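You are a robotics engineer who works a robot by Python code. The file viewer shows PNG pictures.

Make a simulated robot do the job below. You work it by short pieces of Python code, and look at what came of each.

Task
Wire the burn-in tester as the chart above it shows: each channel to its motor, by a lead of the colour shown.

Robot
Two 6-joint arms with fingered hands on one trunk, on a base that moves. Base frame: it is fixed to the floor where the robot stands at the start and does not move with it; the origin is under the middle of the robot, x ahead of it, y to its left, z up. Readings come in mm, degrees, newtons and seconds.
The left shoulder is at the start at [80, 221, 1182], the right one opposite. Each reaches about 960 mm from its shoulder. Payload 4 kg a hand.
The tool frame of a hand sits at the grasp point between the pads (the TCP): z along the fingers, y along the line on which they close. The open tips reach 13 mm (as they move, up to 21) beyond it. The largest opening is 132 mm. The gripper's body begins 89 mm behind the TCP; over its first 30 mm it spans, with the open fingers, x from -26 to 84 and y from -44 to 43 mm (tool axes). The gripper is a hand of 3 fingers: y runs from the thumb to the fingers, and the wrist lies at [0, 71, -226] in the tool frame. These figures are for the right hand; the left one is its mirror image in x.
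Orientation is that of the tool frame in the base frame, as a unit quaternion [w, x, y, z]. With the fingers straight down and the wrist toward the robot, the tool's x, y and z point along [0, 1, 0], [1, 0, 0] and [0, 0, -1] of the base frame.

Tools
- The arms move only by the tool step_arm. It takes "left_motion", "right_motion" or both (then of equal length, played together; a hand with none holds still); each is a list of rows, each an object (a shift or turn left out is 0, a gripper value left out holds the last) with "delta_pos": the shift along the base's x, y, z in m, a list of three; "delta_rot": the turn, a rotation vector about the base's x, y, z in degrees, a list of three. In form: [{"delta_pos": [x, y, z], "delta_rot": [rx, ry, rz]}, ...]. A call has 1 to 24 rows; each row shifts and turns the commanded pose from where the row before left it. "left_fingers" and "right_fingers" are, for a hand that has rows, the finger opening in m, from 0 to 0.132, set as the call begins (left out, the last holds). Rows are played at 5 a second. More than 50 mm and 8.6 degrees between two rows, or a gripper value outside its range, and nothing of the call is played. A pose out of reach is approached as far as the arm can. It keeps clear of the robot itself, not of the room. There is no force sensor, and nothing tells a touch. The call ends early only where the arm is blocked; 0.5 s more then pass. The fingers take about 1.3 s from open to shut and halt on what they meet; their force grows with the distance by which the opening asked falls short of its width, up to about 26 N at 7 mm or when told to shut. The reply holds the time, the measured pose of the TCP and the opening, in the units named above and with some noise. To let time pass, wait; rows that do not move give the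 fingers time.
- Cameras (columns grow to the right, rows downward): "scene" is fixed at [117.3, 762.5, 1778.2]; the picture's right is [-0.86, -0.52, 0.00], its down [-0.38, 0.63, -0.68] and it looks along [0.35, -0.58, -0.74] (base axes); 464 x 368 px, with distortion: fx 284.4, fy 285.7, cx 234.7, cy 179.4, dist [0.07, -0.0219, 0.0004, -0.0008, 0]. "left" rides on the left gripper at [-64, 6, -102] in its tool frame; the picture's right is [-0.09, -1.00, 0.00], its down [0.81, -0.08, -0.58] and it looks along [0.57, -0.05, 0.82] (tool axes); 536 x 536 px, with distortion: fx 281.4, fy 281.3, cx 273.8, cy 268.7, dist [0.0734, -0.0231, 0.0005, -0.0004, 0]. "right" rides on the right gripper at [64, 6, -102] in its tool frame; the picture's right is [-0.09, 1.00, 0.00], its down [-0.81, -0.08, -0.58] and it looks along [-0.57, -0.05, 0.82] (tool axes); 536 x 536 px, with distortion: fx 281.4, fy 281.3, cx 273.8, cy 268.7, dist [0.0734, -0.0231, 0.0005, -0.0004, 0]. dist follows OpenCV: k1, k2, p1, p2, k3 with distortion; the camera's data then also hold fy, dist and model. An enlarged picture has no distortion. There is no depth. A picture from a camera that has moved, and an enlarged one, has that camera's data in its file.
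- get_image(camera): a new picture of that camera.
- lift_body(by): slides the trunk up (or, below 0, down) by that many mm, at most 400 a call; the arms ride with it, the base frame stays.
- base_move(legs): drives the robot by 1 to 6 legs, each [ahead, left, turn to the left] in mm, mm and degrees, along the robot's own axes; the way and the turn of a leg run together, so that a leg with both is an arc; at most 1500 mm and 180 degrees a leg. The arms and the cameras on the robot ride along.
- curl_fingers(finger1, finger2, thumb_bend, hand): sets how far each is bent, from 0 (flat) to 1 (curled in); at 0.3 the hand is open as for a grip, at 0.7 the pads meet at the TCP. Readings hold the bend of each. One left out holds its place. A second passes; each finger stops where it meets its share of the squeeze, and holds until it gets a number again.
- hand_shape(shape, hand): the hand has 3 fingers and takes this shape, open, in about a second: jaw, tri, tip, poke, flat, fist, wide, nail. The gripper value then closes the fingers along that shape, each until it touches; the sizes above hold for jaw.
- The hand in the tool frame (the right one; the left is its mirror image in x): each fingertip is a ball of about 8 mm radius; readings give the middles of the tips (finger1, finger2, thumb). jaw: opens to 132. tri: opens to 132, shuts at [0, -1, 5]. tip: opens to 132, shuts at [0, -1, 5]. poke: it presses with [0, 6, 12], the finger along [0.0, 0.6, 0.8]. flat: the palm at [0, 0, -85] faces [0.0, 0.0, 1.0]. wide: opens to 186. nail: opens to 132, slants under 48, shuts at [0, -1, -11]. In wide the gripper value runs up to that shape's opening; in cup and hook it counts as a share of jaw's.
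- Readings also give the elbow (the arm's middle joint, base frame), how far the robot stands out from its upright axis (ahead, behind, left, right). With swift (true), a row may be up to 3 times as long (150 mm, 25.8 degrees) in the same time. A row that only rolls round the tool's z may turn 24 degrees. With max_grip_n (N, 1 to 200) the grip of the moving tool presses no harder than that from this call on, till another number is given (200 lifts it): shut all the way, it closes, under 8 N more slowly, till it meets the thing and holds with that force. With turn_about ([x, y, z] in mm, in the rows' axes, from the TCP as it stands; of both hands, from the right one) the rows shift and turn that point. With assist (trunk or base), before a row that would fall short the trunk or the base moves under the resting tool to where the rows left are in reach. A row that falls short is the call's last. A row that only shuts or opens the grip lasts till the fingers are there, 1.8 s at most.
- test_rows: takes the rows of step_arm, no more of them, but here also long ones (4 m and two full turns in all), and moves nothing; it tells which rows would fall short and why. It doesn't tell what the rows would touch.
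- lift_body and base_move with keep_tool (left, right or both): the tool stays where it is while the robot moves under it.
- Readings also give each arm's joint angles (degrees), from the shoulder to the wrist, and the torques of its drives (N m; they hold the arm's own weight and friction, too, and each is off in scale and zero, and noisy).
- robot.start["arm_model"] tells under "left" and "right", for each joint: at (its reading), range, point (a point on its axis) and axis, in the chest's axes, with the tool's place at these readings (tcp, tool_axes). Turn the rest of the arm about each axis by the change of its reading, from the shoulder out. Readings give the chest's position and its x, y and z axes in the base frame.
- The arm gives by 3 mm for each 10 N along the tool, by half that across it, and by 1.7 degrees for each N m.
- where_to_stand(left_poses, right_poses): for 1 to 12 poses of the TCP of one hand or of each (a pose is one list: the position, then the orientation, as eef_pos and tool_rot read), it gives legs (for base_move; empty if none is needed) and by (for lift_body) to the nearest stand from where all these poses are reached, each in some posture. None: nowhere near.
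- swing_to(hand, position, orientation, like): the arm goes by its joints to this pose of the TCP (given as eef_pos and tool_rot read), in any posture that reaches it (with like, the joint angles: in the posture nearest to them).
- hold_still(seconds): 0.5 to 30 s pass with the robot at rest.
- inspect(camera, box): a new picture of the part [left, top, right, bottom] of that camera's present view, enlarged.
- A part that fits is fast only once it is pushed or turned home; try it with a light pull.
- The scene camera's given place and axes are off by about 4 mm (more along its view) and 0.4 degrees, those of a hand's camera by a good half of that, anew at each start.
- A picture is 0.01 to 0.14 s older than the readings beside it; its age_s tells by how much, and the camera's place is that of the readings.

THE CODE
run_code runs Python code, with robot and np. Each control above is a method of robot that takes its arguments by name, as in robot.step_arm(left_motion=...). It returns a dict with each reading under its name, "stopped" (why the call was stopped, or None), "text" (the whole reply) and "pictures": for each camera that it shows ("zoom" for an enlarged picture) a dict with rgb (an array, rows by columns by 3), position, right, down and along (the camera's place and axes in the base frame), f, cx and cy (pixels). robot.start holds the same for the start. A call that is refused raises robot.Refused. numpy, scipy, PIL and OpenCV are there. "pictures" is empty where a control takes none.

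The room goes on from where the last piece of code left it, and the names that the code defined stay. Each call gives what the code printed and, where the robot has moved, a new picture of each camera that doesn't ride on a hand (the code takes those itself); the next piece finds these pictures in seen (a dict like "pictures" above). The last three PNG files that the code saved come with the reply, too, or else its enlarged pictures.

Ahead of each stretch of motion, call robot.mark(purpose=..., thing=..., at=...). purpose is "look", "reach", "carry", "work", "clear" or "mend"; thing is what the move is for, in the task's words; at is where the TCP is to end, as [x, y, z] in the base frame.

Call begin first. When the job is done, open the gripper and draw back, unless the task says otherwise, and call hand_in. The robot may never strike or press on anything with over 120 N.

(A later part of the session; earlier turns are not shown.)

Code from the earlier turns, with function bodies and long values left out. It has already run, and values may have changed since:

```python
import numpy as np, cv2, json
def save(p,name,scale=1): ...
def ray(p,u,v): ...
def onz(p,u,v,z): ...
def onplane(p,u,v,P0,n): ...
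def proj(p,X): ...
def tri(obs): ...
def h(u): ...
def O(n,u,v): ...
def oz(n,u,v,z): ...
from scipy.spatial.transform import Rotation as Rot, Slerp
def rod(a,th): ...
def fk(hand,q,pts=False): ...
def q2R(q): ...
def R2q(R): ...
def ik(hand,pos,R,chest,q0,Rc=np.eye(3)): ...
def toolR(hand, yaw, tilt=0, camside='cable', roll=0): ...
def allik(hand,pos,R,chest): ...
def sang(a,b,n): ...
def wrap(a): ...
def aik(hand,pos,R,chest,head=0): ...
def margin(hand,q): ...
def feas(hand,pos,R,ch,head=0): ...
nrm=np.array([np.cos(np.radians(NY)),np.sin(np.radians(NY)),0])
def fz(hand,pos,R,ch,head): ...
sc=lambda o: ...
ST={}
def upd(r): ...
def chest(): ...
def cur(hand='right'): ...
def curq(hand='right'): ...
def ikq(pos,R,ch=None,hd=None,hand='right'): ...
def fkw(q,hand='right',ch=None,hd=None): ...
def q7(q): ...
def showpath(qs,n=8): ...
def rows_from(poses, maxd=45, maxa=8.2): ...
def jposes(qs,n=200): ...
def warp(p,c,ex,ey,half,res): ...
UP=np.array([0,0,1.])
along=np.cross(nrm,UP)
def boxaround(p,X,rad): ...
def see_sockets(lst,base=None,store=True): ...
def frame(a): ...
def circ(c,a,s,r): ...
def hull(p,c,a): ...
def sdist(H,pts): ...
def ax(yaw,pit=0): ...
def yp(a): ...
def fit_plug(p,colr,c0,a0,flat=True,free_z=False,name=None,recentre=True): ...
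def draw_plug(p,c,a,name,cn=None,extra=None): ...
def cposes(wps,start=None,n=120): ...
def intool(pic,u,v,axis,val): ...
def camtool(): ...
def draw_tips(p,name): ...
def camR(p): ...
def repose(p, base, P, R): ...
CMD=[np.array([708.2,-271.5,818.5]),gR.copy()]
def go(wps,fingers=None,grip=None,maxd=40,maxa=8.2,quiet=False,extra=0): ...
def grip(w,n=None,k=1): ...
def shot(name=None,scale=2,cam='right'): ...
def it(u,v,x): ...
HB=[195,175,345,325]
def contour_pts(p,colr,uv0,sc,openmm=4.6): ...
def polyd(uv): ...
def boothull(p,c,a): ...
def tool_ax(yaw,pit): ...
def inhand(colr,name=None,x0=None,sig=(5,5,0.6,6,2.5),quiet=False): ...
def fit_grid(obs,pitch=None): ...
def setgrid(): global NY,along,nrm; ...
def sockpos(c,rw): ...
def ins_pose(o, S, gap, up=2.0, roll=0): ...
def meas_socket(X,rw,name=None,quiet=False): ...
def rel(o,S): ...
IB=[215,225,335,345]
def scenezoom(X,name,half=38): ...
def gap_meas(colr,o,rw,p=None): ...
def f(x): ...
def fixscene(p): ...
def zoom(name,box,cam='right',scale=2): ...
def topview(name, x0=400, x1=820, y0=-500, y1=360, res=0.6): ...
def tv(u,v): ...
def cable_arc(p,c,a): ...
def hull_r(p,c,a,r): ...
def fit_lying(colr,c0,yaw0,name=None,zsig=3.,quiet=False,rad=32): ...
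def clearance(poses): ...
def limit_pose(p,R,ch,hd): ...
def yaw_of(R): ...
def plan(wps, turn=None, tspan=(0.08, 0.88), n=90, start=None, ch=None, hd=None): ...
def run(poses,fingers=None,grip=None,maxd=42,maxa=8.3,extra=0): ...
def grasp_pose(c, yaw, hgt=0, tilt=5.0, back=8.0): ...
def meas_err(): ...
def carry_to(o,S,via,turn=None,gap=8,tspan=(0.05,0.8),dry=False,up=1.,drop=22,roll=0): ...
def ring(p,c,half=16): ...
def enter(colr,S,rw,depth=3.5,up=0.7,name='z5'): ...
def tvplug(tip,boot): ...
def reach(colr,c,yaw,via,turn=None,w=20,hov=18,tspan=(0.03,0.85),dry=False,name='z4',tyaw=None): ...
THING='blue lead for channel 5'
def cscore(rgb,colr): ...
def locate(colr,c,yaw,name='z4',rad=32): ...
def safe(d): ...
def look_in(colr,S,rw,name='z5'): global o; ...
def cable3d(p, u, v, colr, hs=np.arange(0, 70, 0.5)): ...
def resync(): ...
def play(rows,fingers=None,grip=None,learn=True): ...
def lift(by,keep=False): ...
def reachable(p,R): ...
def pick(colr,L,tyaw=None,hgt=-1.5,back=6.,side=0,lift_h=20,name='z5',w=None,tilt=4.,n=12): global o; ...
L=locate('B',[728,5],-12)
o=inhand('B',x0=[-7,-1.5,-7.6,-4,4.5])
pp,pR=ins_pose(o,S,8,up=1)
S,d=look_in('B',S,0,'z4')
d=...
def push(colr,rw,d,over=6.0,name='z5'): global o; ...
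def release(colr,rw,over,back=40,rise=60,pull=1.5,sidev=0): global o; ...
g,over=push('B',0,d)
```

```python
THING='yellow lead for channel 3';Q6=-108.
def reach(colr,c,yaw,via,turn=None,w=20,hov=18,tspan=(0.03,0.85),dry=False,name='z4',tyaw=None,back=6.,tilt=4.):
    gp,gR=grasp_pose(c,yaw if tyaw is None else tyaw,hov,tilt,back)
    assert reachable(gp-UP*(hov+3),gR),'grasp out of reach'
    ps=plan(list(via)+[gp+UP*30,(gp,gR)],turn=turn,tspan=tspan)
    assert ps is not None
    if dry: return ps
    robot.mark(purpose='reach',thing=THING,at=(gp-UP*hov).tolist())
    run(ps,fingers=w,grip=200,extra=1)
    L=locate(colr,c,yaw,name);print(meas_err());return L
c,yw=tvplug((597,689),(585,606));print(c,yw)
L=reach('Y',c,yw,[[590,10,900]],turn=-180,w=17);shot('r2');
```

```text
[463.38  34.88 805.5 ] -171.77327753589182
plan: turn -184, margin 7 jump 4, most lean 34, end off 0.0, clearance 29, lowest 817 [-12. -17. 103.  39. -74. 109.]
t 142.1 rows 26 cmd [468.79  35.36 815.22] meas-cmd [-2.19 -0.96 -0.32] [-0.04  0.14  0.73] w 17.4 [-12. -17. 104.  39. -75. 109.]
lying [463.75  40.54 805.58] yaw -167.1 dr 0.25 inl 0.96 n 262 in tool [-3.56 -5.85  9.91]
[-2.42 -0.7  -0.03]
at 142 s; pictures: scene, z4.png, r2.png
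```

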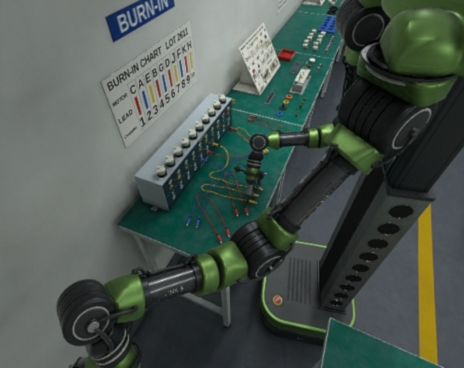

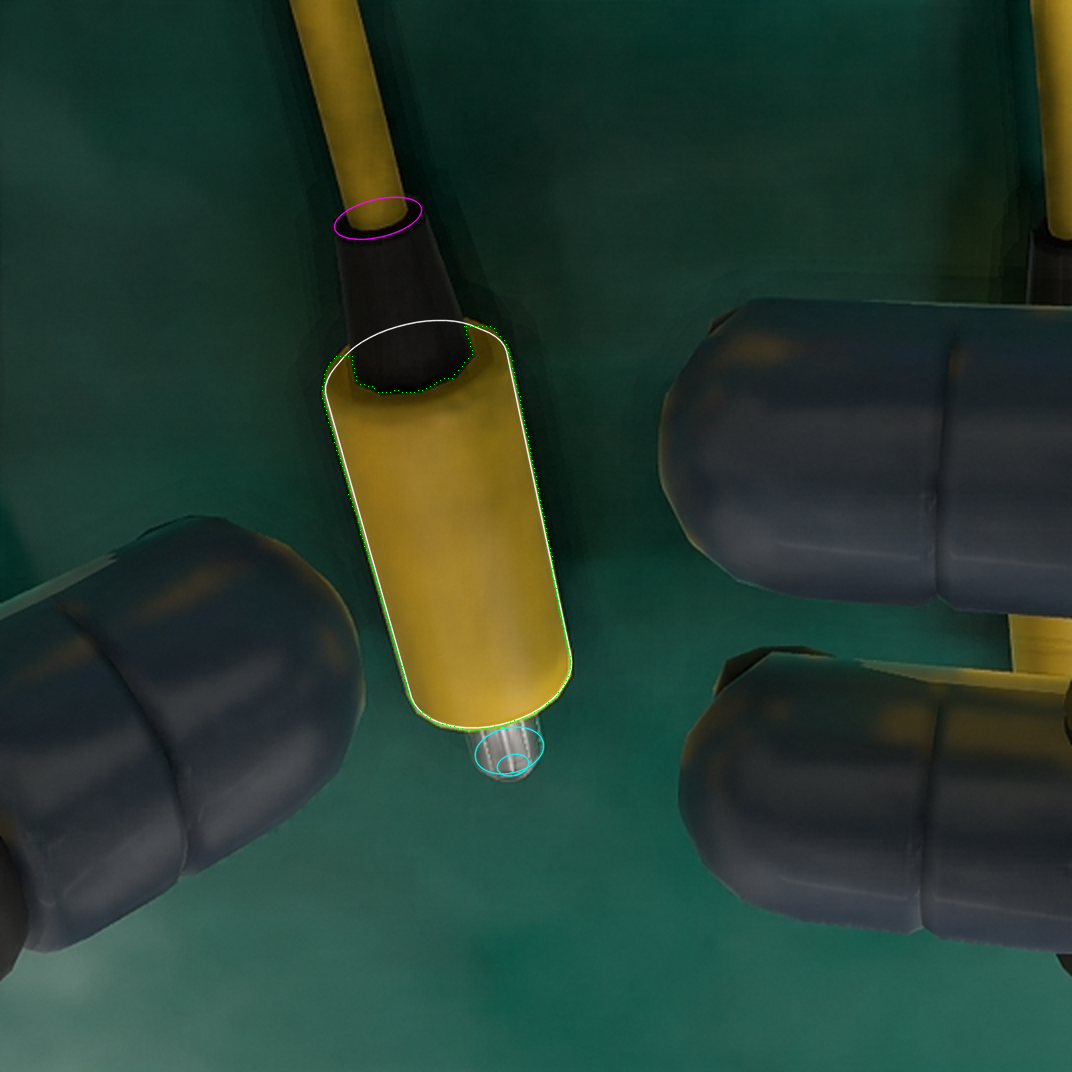

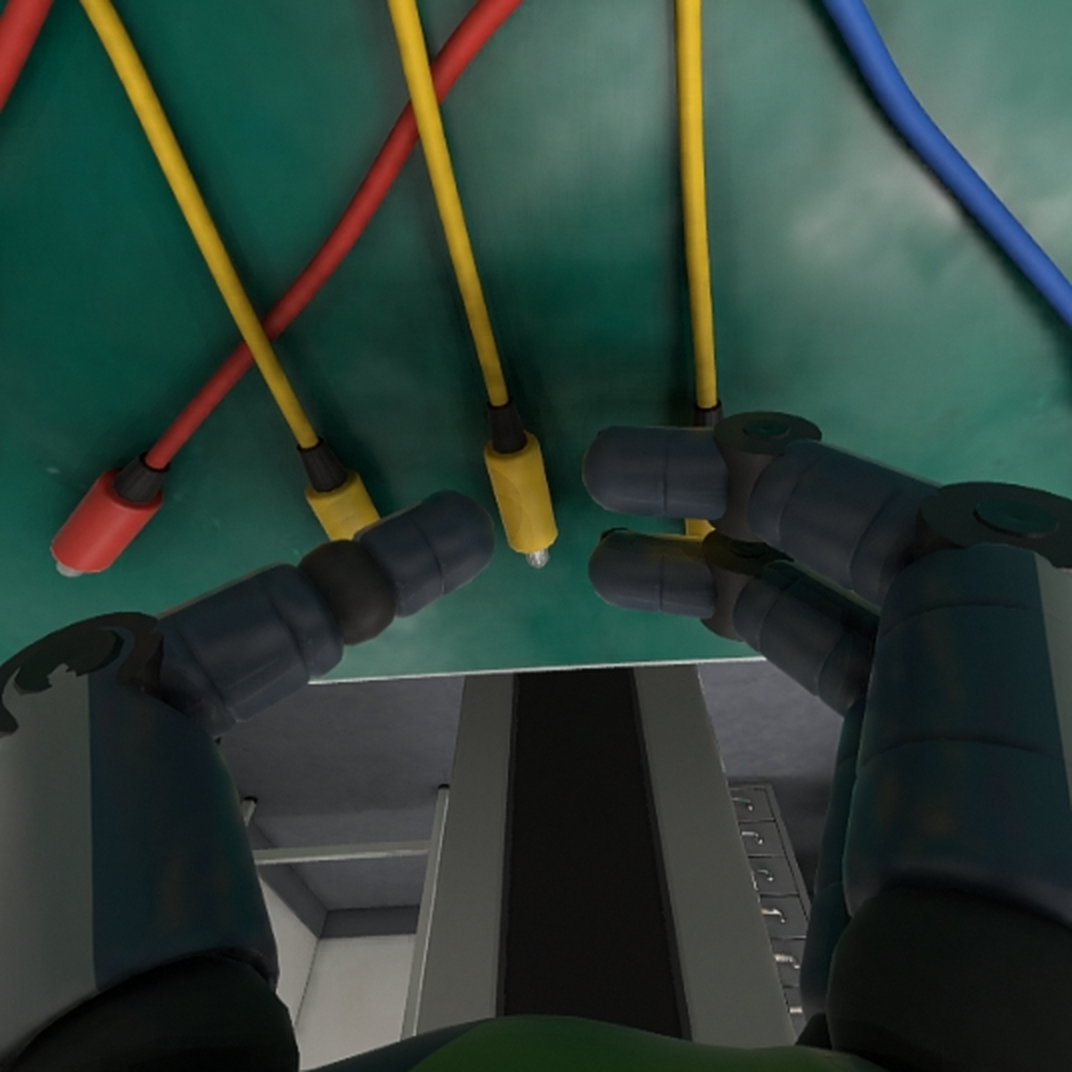

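```python
pick('Y',L,side=-0.7);
```

```text
down: z 798.9 elbow torque change -2.2 [-2.42 -0.25  3.14]
t 144.6 w 7.1 [[12.3, 10.4, -11.3], [-12.7, 10.6, -11.1], [0.2, -10.3, -12.7]] meas-cmd [-3.34 -0.93  2.  ]
w 7.0 [[12.3, 10.4, -11.3], [-12.7, 10.6, -11.1], [0.2, -10.3, -12.7]]
in hand [-6.09 -0.81 -8.2  -3.61  3.16] tip [-28.01  -2.19  -6.98] inl 0.93 n 114
at 146 s; pictures: scene, z3.png, z5.png
```

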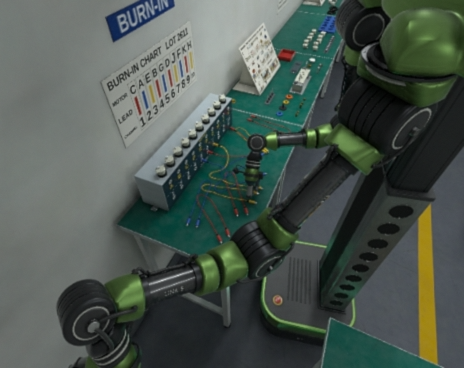

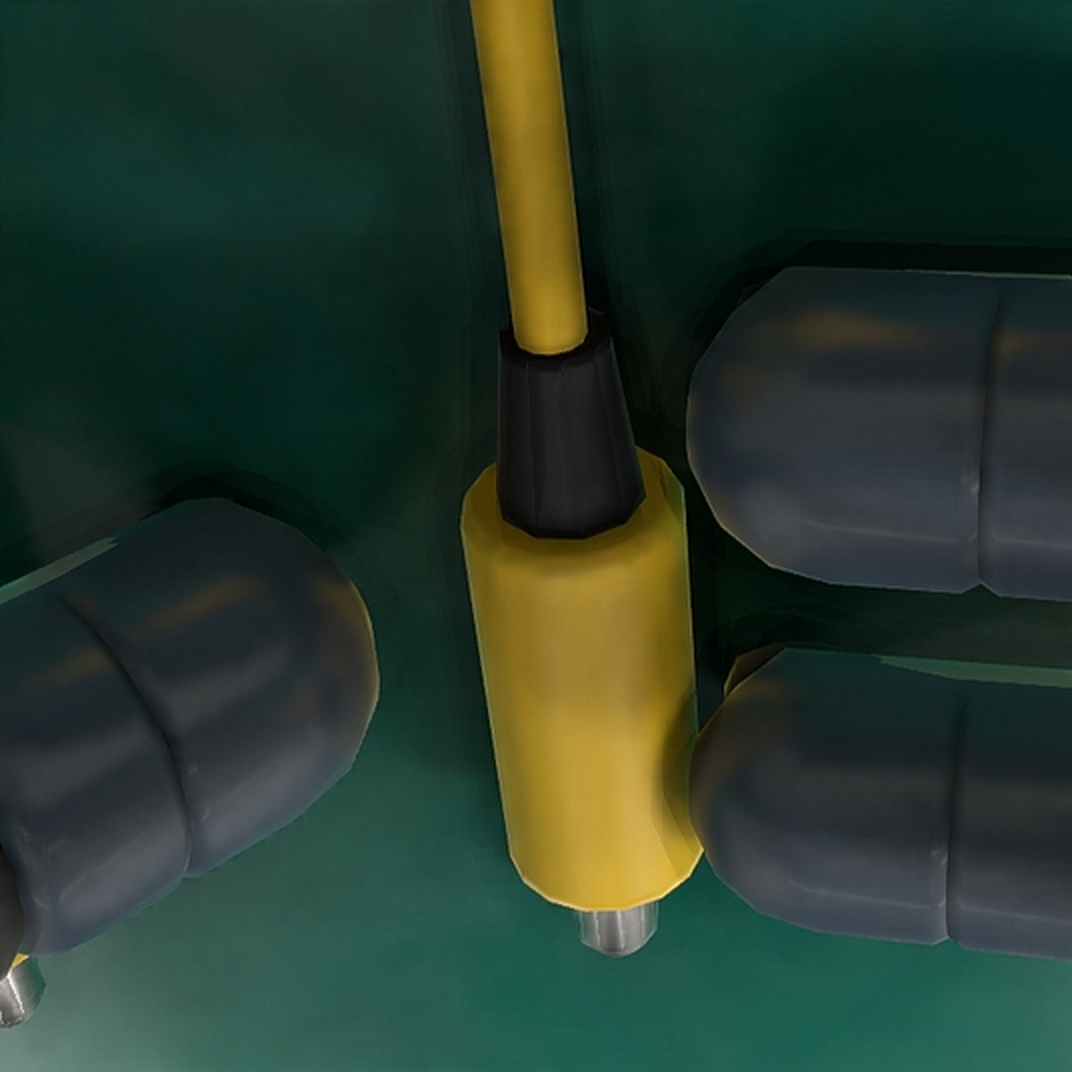

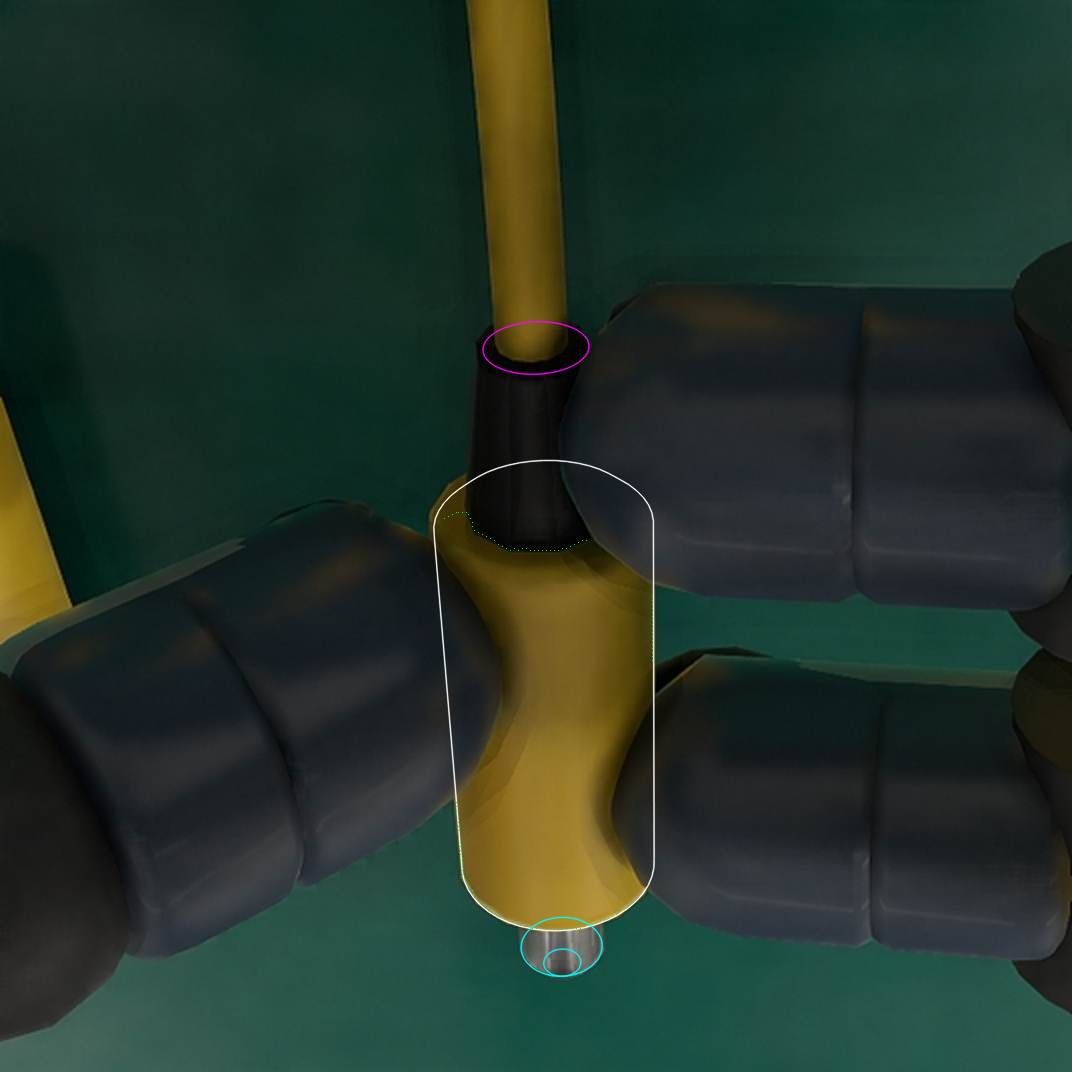

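```python
def carry_to(colr,S,via,turn=None,gap=8,tspan=(0.05,0.8),dry=False,up=1.,drop=22,roll=0):
    global o
    o=inhand(colr,x0=np.r_[o['x'][:2],-7.6,o['x'][3:]],quiet=True)
    pp,pR=ins_pose(o,S,gap,up=up,roll=roll)
    assert reachable(pp+nrm*(gap+16),pR),'socket out of reach'
    ps=plan(list(via)+[pp-22*nrm+UP*drop,(pp-9*nrm,pR)],turn=turn,tspan=tspan)
    assert ps is not None
    if dry: return ps
    robot.mark(purpose='carry',thing=THING,at=pp.tolist())
    rows=rows_from([tuple(CMD)]+ps,36,8.3)+[{'delta_pos':(nrm*d/1000).tolist()} for d in (5.5,3.5,0)]
    k=int(np.ceil(len(rows)/24));cuts=np.linspace(0,len(rows),k+1).astype(int)
    for a,b in zip(cuts[:-1],cuts[1:]):
        r=play(rows[a:b])
        if b<len(rows):
            o2=inhand(colr,x0=o['x'])
            if o2 is None or o2['inl']<0.4: shot('r2');raise RuntimeError('lost on the way')
    print('t %.1f rows %d'%(r['time'],len(rows)),CMD[0],'err',meas_err(),'w',ST['right_gripper_width'],curq().round(0),ST['right_joint torques'])
    return r
def place(colr,c_,rw,via,turn=None,**kw):
    S=sockpos(c_,rw);carry_to(colr,S,via,turn,**kw)
    S,d=look_in(colr,S,rw,'z4')
    assert safe(d),'check'
    robot.mark(purpose='work',thing=THING,at=ins_pose(o,S,-9)[0].tolist())
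    S2,d=enter(colr,S,rw,name='z3');return d
d=place('Y',3,0,[[478,35,862],[590,60,885]],turn=180)
```

```text
plan: turn 178, margin 7 jump 4, most lean 32, end off 0.0, clearance 15, lowest 818 [-21.  29.  49. -36. -97. -57.]
in hand [-5.41 -0.9  -7.95 -4.04  1.82] tip [-27.34  -2.45  -7.26] inl 0.93 n 120
t 153.3 rows 29 [713.93 120.52 832.82] err [-3.12 -1.23  2.1 ] w 0.0 [-21.  30.  50. -36. -98. -57.] [0.49, 18.07, -0.24, 6.09, -0.58, -0.19, -0.12]
no plug in hand
Traceback (most recent call last):
  File "code76", line 26, in <module>
    d=place('Y',3,0,[[478,35,862],[590,60,885]],turn=180)
  File "code76", line 22, in place
    S,d=look_in(colr,S,rw,'z4')
        ~~~~~~~^^^^^^^^^^^^^^^^
  File "code63", line 6, in look_in
    zoom(name,HB);shot('r2');raise RuntimeError('plug not as expected in hand')
                             ^^^^^^^^^^^^^^^^^^^^^^^^^^^^^^^^^^^^^^^^^^^^^^^^^^
RuntimeError: plug not as expected in hand
at 154 s; pictures: scene, z4.png, r2.png
```

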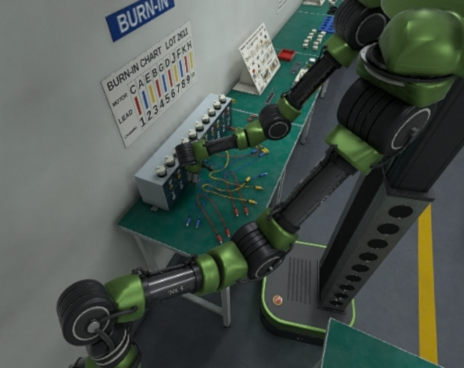

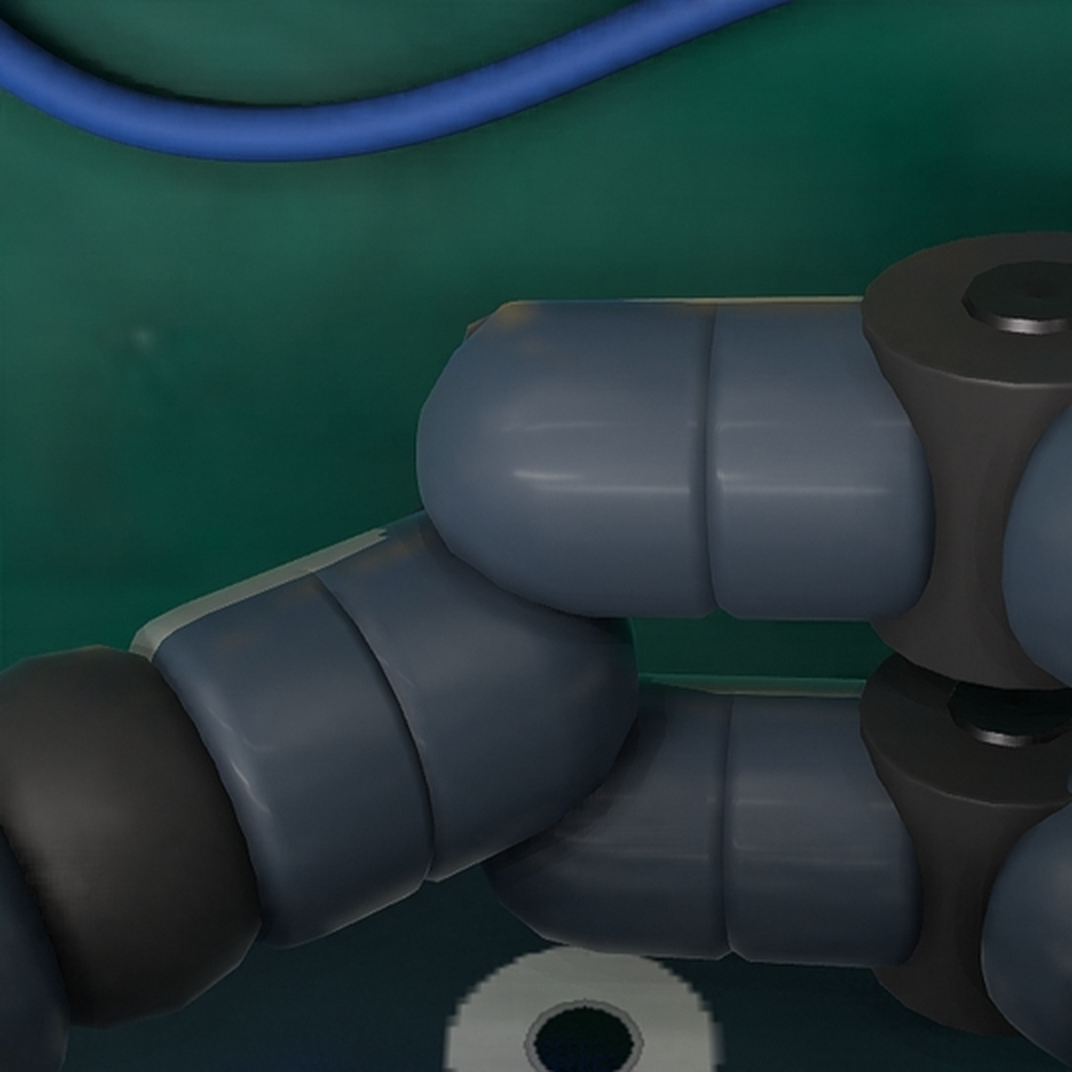

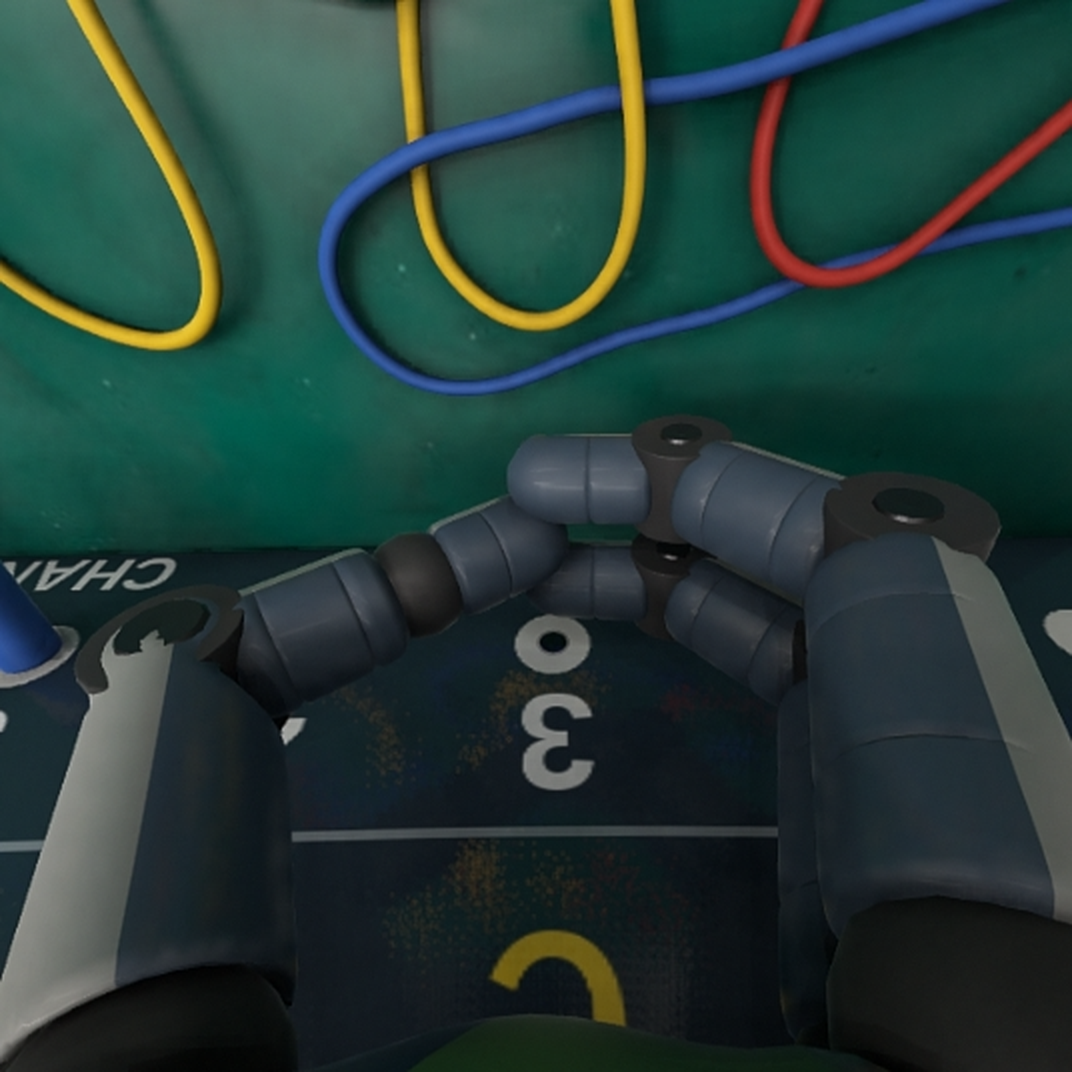

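```python
topview('top',x0=400,x1=780,y0=-300,y1=330,res=0.42)
```

```text
at 157 s; pictures: top.png
```

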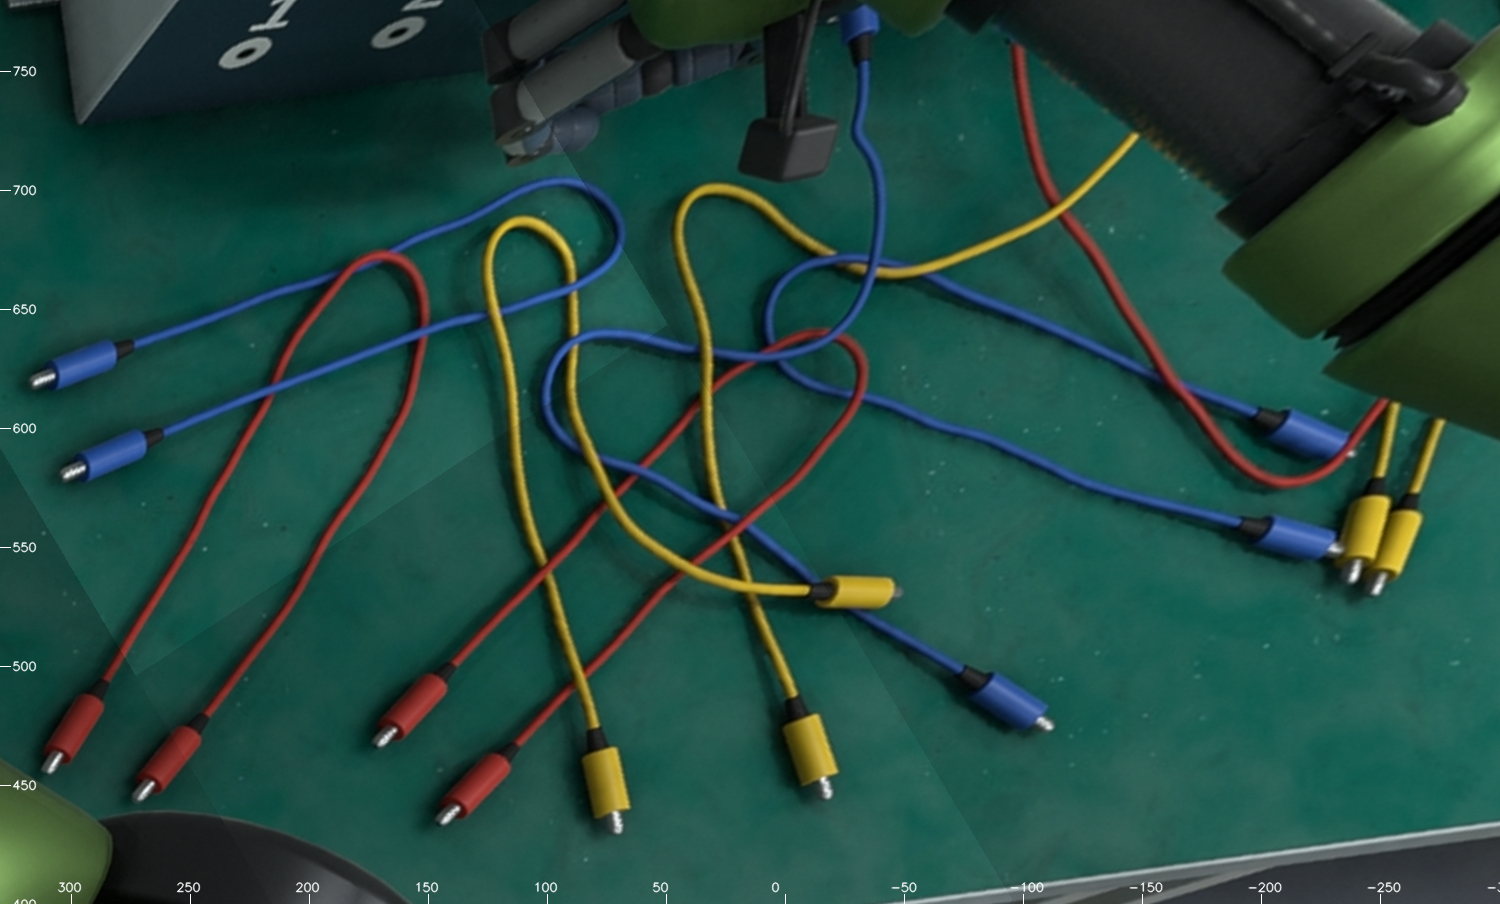

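```python
c,yw=tvplug((903,593),(811,591));print(c,yw)
ch,hd=chest()
def grasp_pose(c,yaw,hgt=0,tilt=2.,back=6.,roll=3.5):
    R=toolR('right',yaw,tilt,roll=roll);M=np.array(c,float)+UP*hgt-back*ax(yaw)
    return M-R@np.array([0,-0.3,-8.3]),R
p,R=grasp_pose([0,0,805.5],0)
for t in ([12,11.5,-11],[-12,11.5,-11],[0,-11.5,-12.2],[12,19,-11],[0,-19,-12.2]): print(p+R@np.array(t))
p,R=grasp_pose([0,0,805.5],0,0,5,8,0)
for t in ([12,11.5,-11],[-12,11.5,-11],[0,-11.5,-12.2]): print('old',p+R@np.array(t))
for cc in (c,[560,-55,805.5],[590,-80,805.5]):
  for dz in (0,60,110):
    print(cc,dz,[(y_,None if q is None else round(margin('right',q))) for y_ in (-150,-135,-120,-90,-60,-40,-20,0,20) for q in [ikq(*grasp_pose(cc,y_),ch+UP*dz,hd)]])
```

```text
[531.35 -30.44 805.5 ] -91.24536426676823
[-18.09  11.64 808.5 ]
[  5.9   11.59 809.33]
[ -6.14 -11.42 808.71]
[-18.09  19.12 808.95]
[ -6.14 -18.9  808.25]
old [-20.19  11.8  807.14]
old [  3.72  11.8  809.24]
old [ -8.34 -11.2  809.39]
[531.35 -30.44 805.5 ] 0 [(-150, 21), (-135, 13), (-120, 7), (-90, -3), (-60, -7), (-40, -5), (-20, 0), (0, 8), (20, 18)]
[531.35 -30.44 805.5 ] 60 [(-150, 29), (-135, 22), (-120, 16), (-90, 7), (-60, 4), (-40, 6), (-20, 10), (0, 17), (20, 27)]
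[531.35 -30.44 805.5 ] 110 [(-150, 37), (-135, 30), (-120, 25), (-90, 17), (-60, 14), (-40, 15), (-20, 19), (0, 26), (20, 34)]
[560, -55, 805.5] 0 [(-150, 18), (-135, 10), (-120, 4), (-90, -4), (-60, -6), (-40, -3), (-20, 3), (0, 11), (20, 22)]
[560, -55, 805.5] 60 [(-150, 26), (-135, 20), (-120, 14), (-90, 6), (-60, 5), (-40, 7), (-20, 12), (0, 20), (20, 31)]
[560, -55, 805.5] 110 [(-150, 34), (-135, 28), (-120, 23), (-90, 16), (-60, 15), (-40, 17), (-20, 21), (0, 29), (20, 38)]
[590, -80, 805.5] 0 [(-150, 15), (-135, 8), (-120, 2), (-90, -5), (-60, -5), (-40, -1), (-20, 5), (0, 15), (20, 26)]
[590, -80, 805.5] 60 [(-150, 24), (-135, 18), (-120, 13), (-90, 6), (-60, 6), (-40, 9), (-20, 15), (0, 24), (20, 35)]
[590, -80, 805.5] 110 [(-150, 33), (-135, 27), (-120, 22), (-90, 17), (-60, 16), (-40, 19), (-20, 24), (0, 32), (20, 42)]
at 157 s; pictures: none, as the robot has not moved
```

```python
def grasp_pose(c,yaw,hgt=0,tilt=2.,back=6.,roll=0.):
    R=toolR('right',yaw,tilt,roll=roll);M=np.array(c,float)+UP*hgt-back*ax(yaw)
    return M-R@np.array([0,-0.3,-8.3]),R
Q6=-111.
gp,gR=grasp_pose(c,-122,20,2,6,2)
print(ikq(gp,gR))
ps=plan([CMD[0]-25*nrm+30*UP,[600,30,885],gp+UP*30,(gp,gR)],turn=-130,tspan=(0.12,0.88))
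robot.mark(purpose='mend',thing=THING,at=gp.tolist())
run(ps,fingers=28,grip=200,extra=1)
L=fit_lying('Y',c,yw,'z4');shot('r2');print(meas_err())
```

```text
[  -0.67   -5.3    93.43   30.77 -111.52   59.48]
plan: turn -133, margin 4 jump 3, most lean 29, end off 0.6, clearance 6, lowest 819 [  -1.   -6.   94.   31. -111.   59.]
t 162.2 rows 20 cmd [534.87 -25.91 817.22] meas-cmd [-2.97  0.11  2.88] [-0.1   0.28  0.4 ] w 28.2 [  -1.   -6.   95.   31. -112.   60.]
lying [530.97 -23.16 807.09] yaw -84.4 dr 0.18 inl 0.77 n 190 in tool [ 0.52 -5.17  9.92]
[-3.22  0.28  3.  ]
at 162 s; pictures: scene, z4.png, r2.png
```

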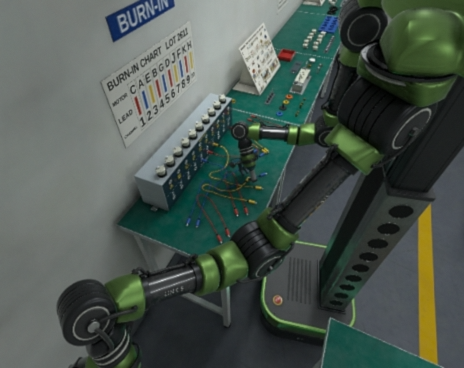

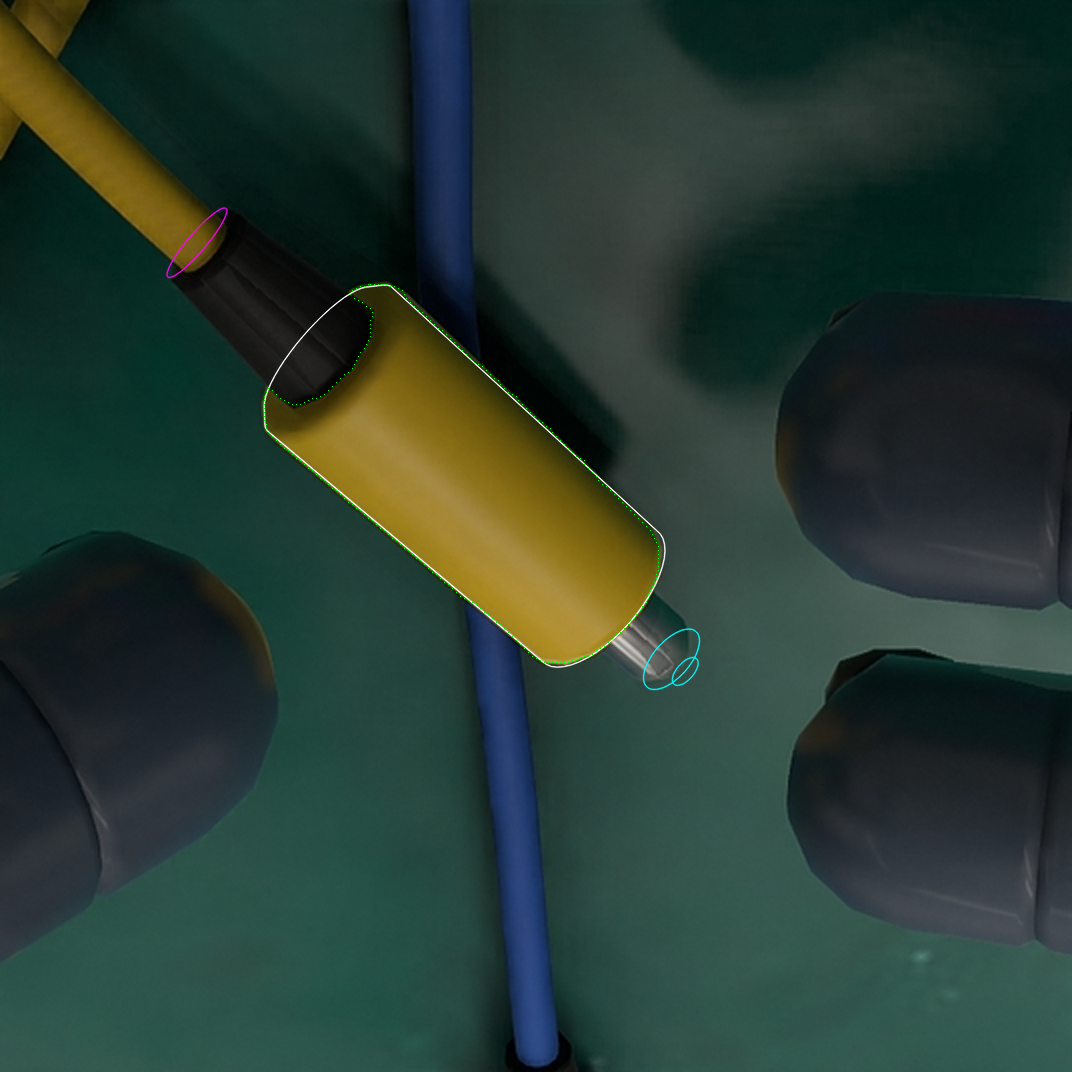

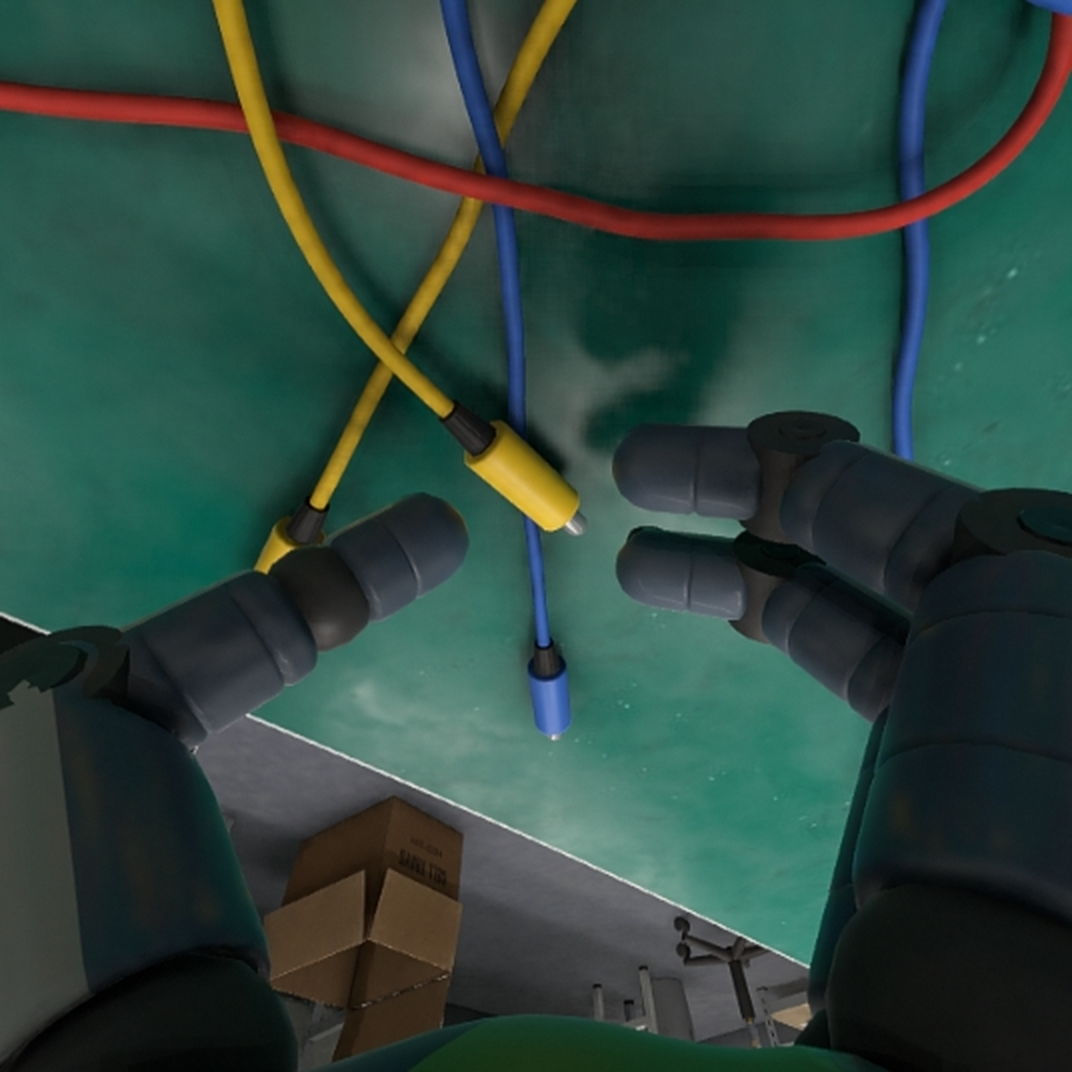

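```python
e=meas_err()
gp,gR=grasp_pose([L['c'][0],L['c'][1],805.5-e[2]],-118,1.0,2,5.5,1);print(ikq(gp,gR))
go([(gp+UP*14,gR),(gp,gR)],fingers=34,grip=200,maxd=6);print(CMD[0][2]+meas_err()[2],ST['right_joint torques'])
zoom('z3',HB)
grip(0,6)
o=inhand('Y','z5',x0=[-6,-1,-10,-3,0],sig=(5,5,1.5,8,6));shot('r2');
```

```text
[  -1.85   -3.38   87.78   29.84 -110.28   55.15]
t 163.6 cmd [533.81 -18.76 795.21] meas-cmd [-1.91 -0.74  3.89] [-0.22  0.48  0.17] w 34.3
798.7141889275649 [0.56, 6.75, -0.45, 5.51, 0.1, 0.01, -0.24]
t 165.1 w 8.6 [[12.6, 7.7, -10.9], [-11.4, 12.8, -10.3], [0.3, -14.9, -12.1]] meas-cmd [-2.31  0.26  3.19]
in hand [-11.16  -1.5  -10.99  -0.45  15.18] tip [-32.39  -1.67  -5.23] inl 0.93 n 129
at 166 s; pictures: scene, z3.png, z5.png, r2.png
```

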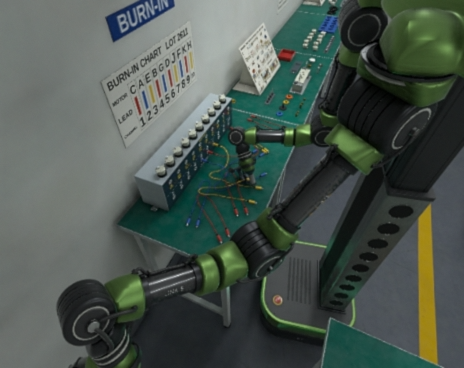

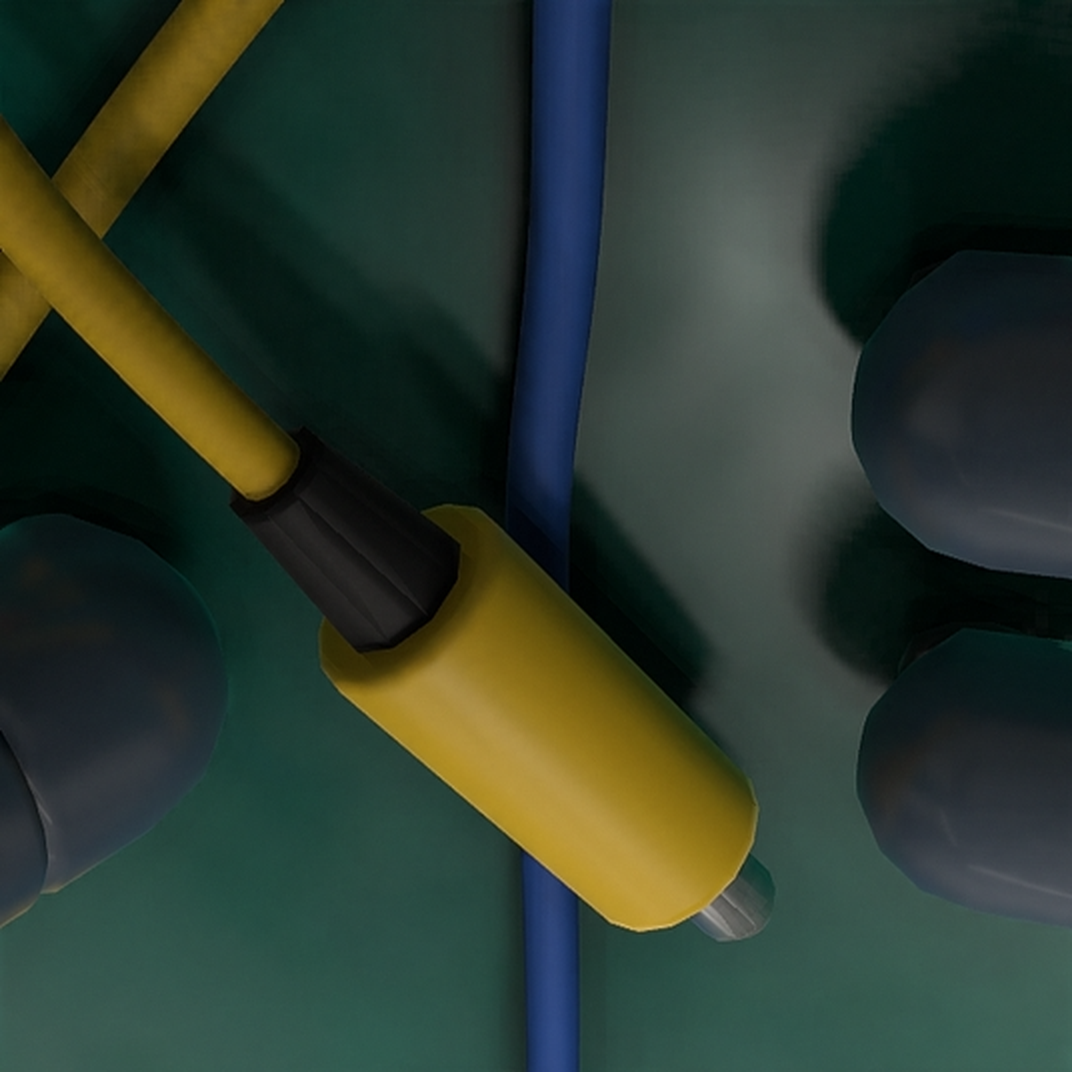

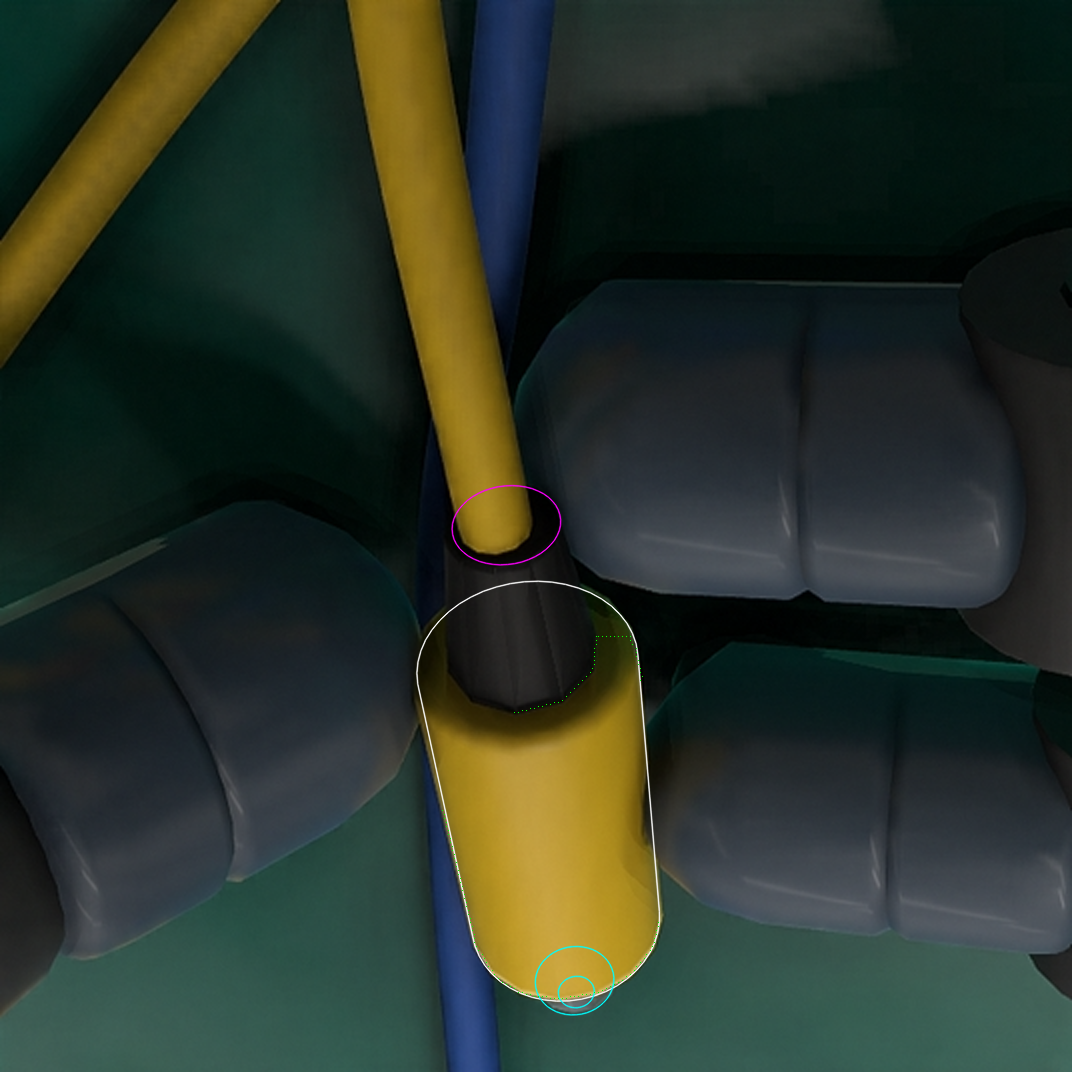

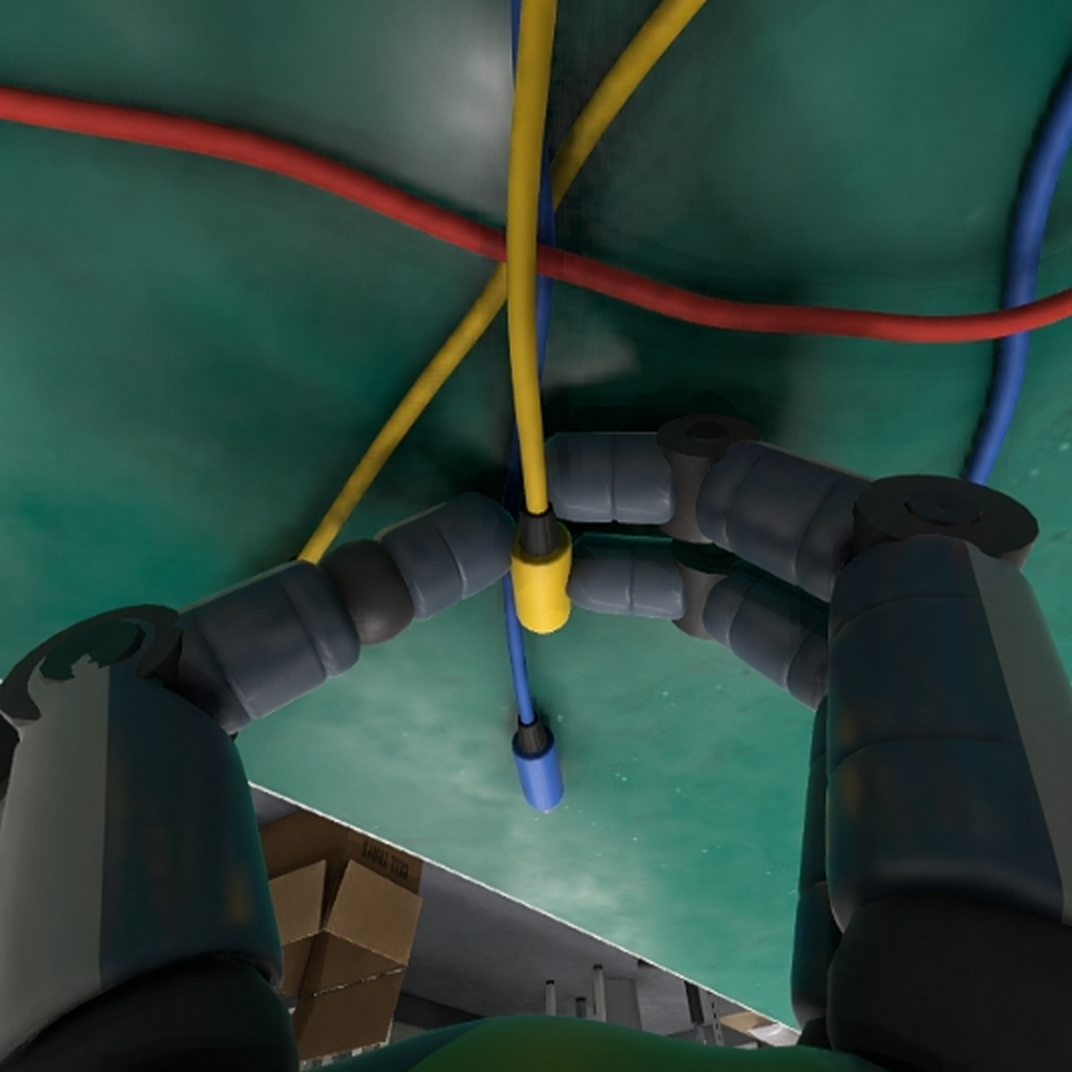

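```python
t1=CMD[0]+[30,-26,2]
robot.mark(purpose='mend',thing=THING,at=t1.tolist())
print(ikq(t1+UP*7,CMD[1]))
go([(CMD[0]+[1,-1,8],CMD[1]),(t1+[-3,3,7],CMD[1]),(t1,CMD[1])],maxd=9)
zoom('z3',HB)
grip(21,200)
o=inhand('Y','z5',x0=[-9,-1,-7,-3,3],sig=(5,5,1.5,8,6));shot('r2');print(meas_err())
```

```text
[   3.62   -0.62   86.34   27.68 -114.06   50.68]
t 167.4 cmd [563.81 -44.76 797.21] meas-cmd [-1.71 -0.64  1.89] [-0.18  0.64  0.27] w 7.3
t 168.5 w 20.6 [[12.4, 18.0, -11.0], [-12.7, 18.7, -10.0], [-0.4, -20.1, -12.0]] meas-cmd [-1.81 -0.54  1.99]
in hand [-12.95  -0.99  -8.25   5.15   9.11] tip [-34.59   0.96  -4.76] inl 0.94 n 134
[-2.21 -0.34  1.89]
at 169 s; pictures: scene, z3.png, z5.png, r2.png
```

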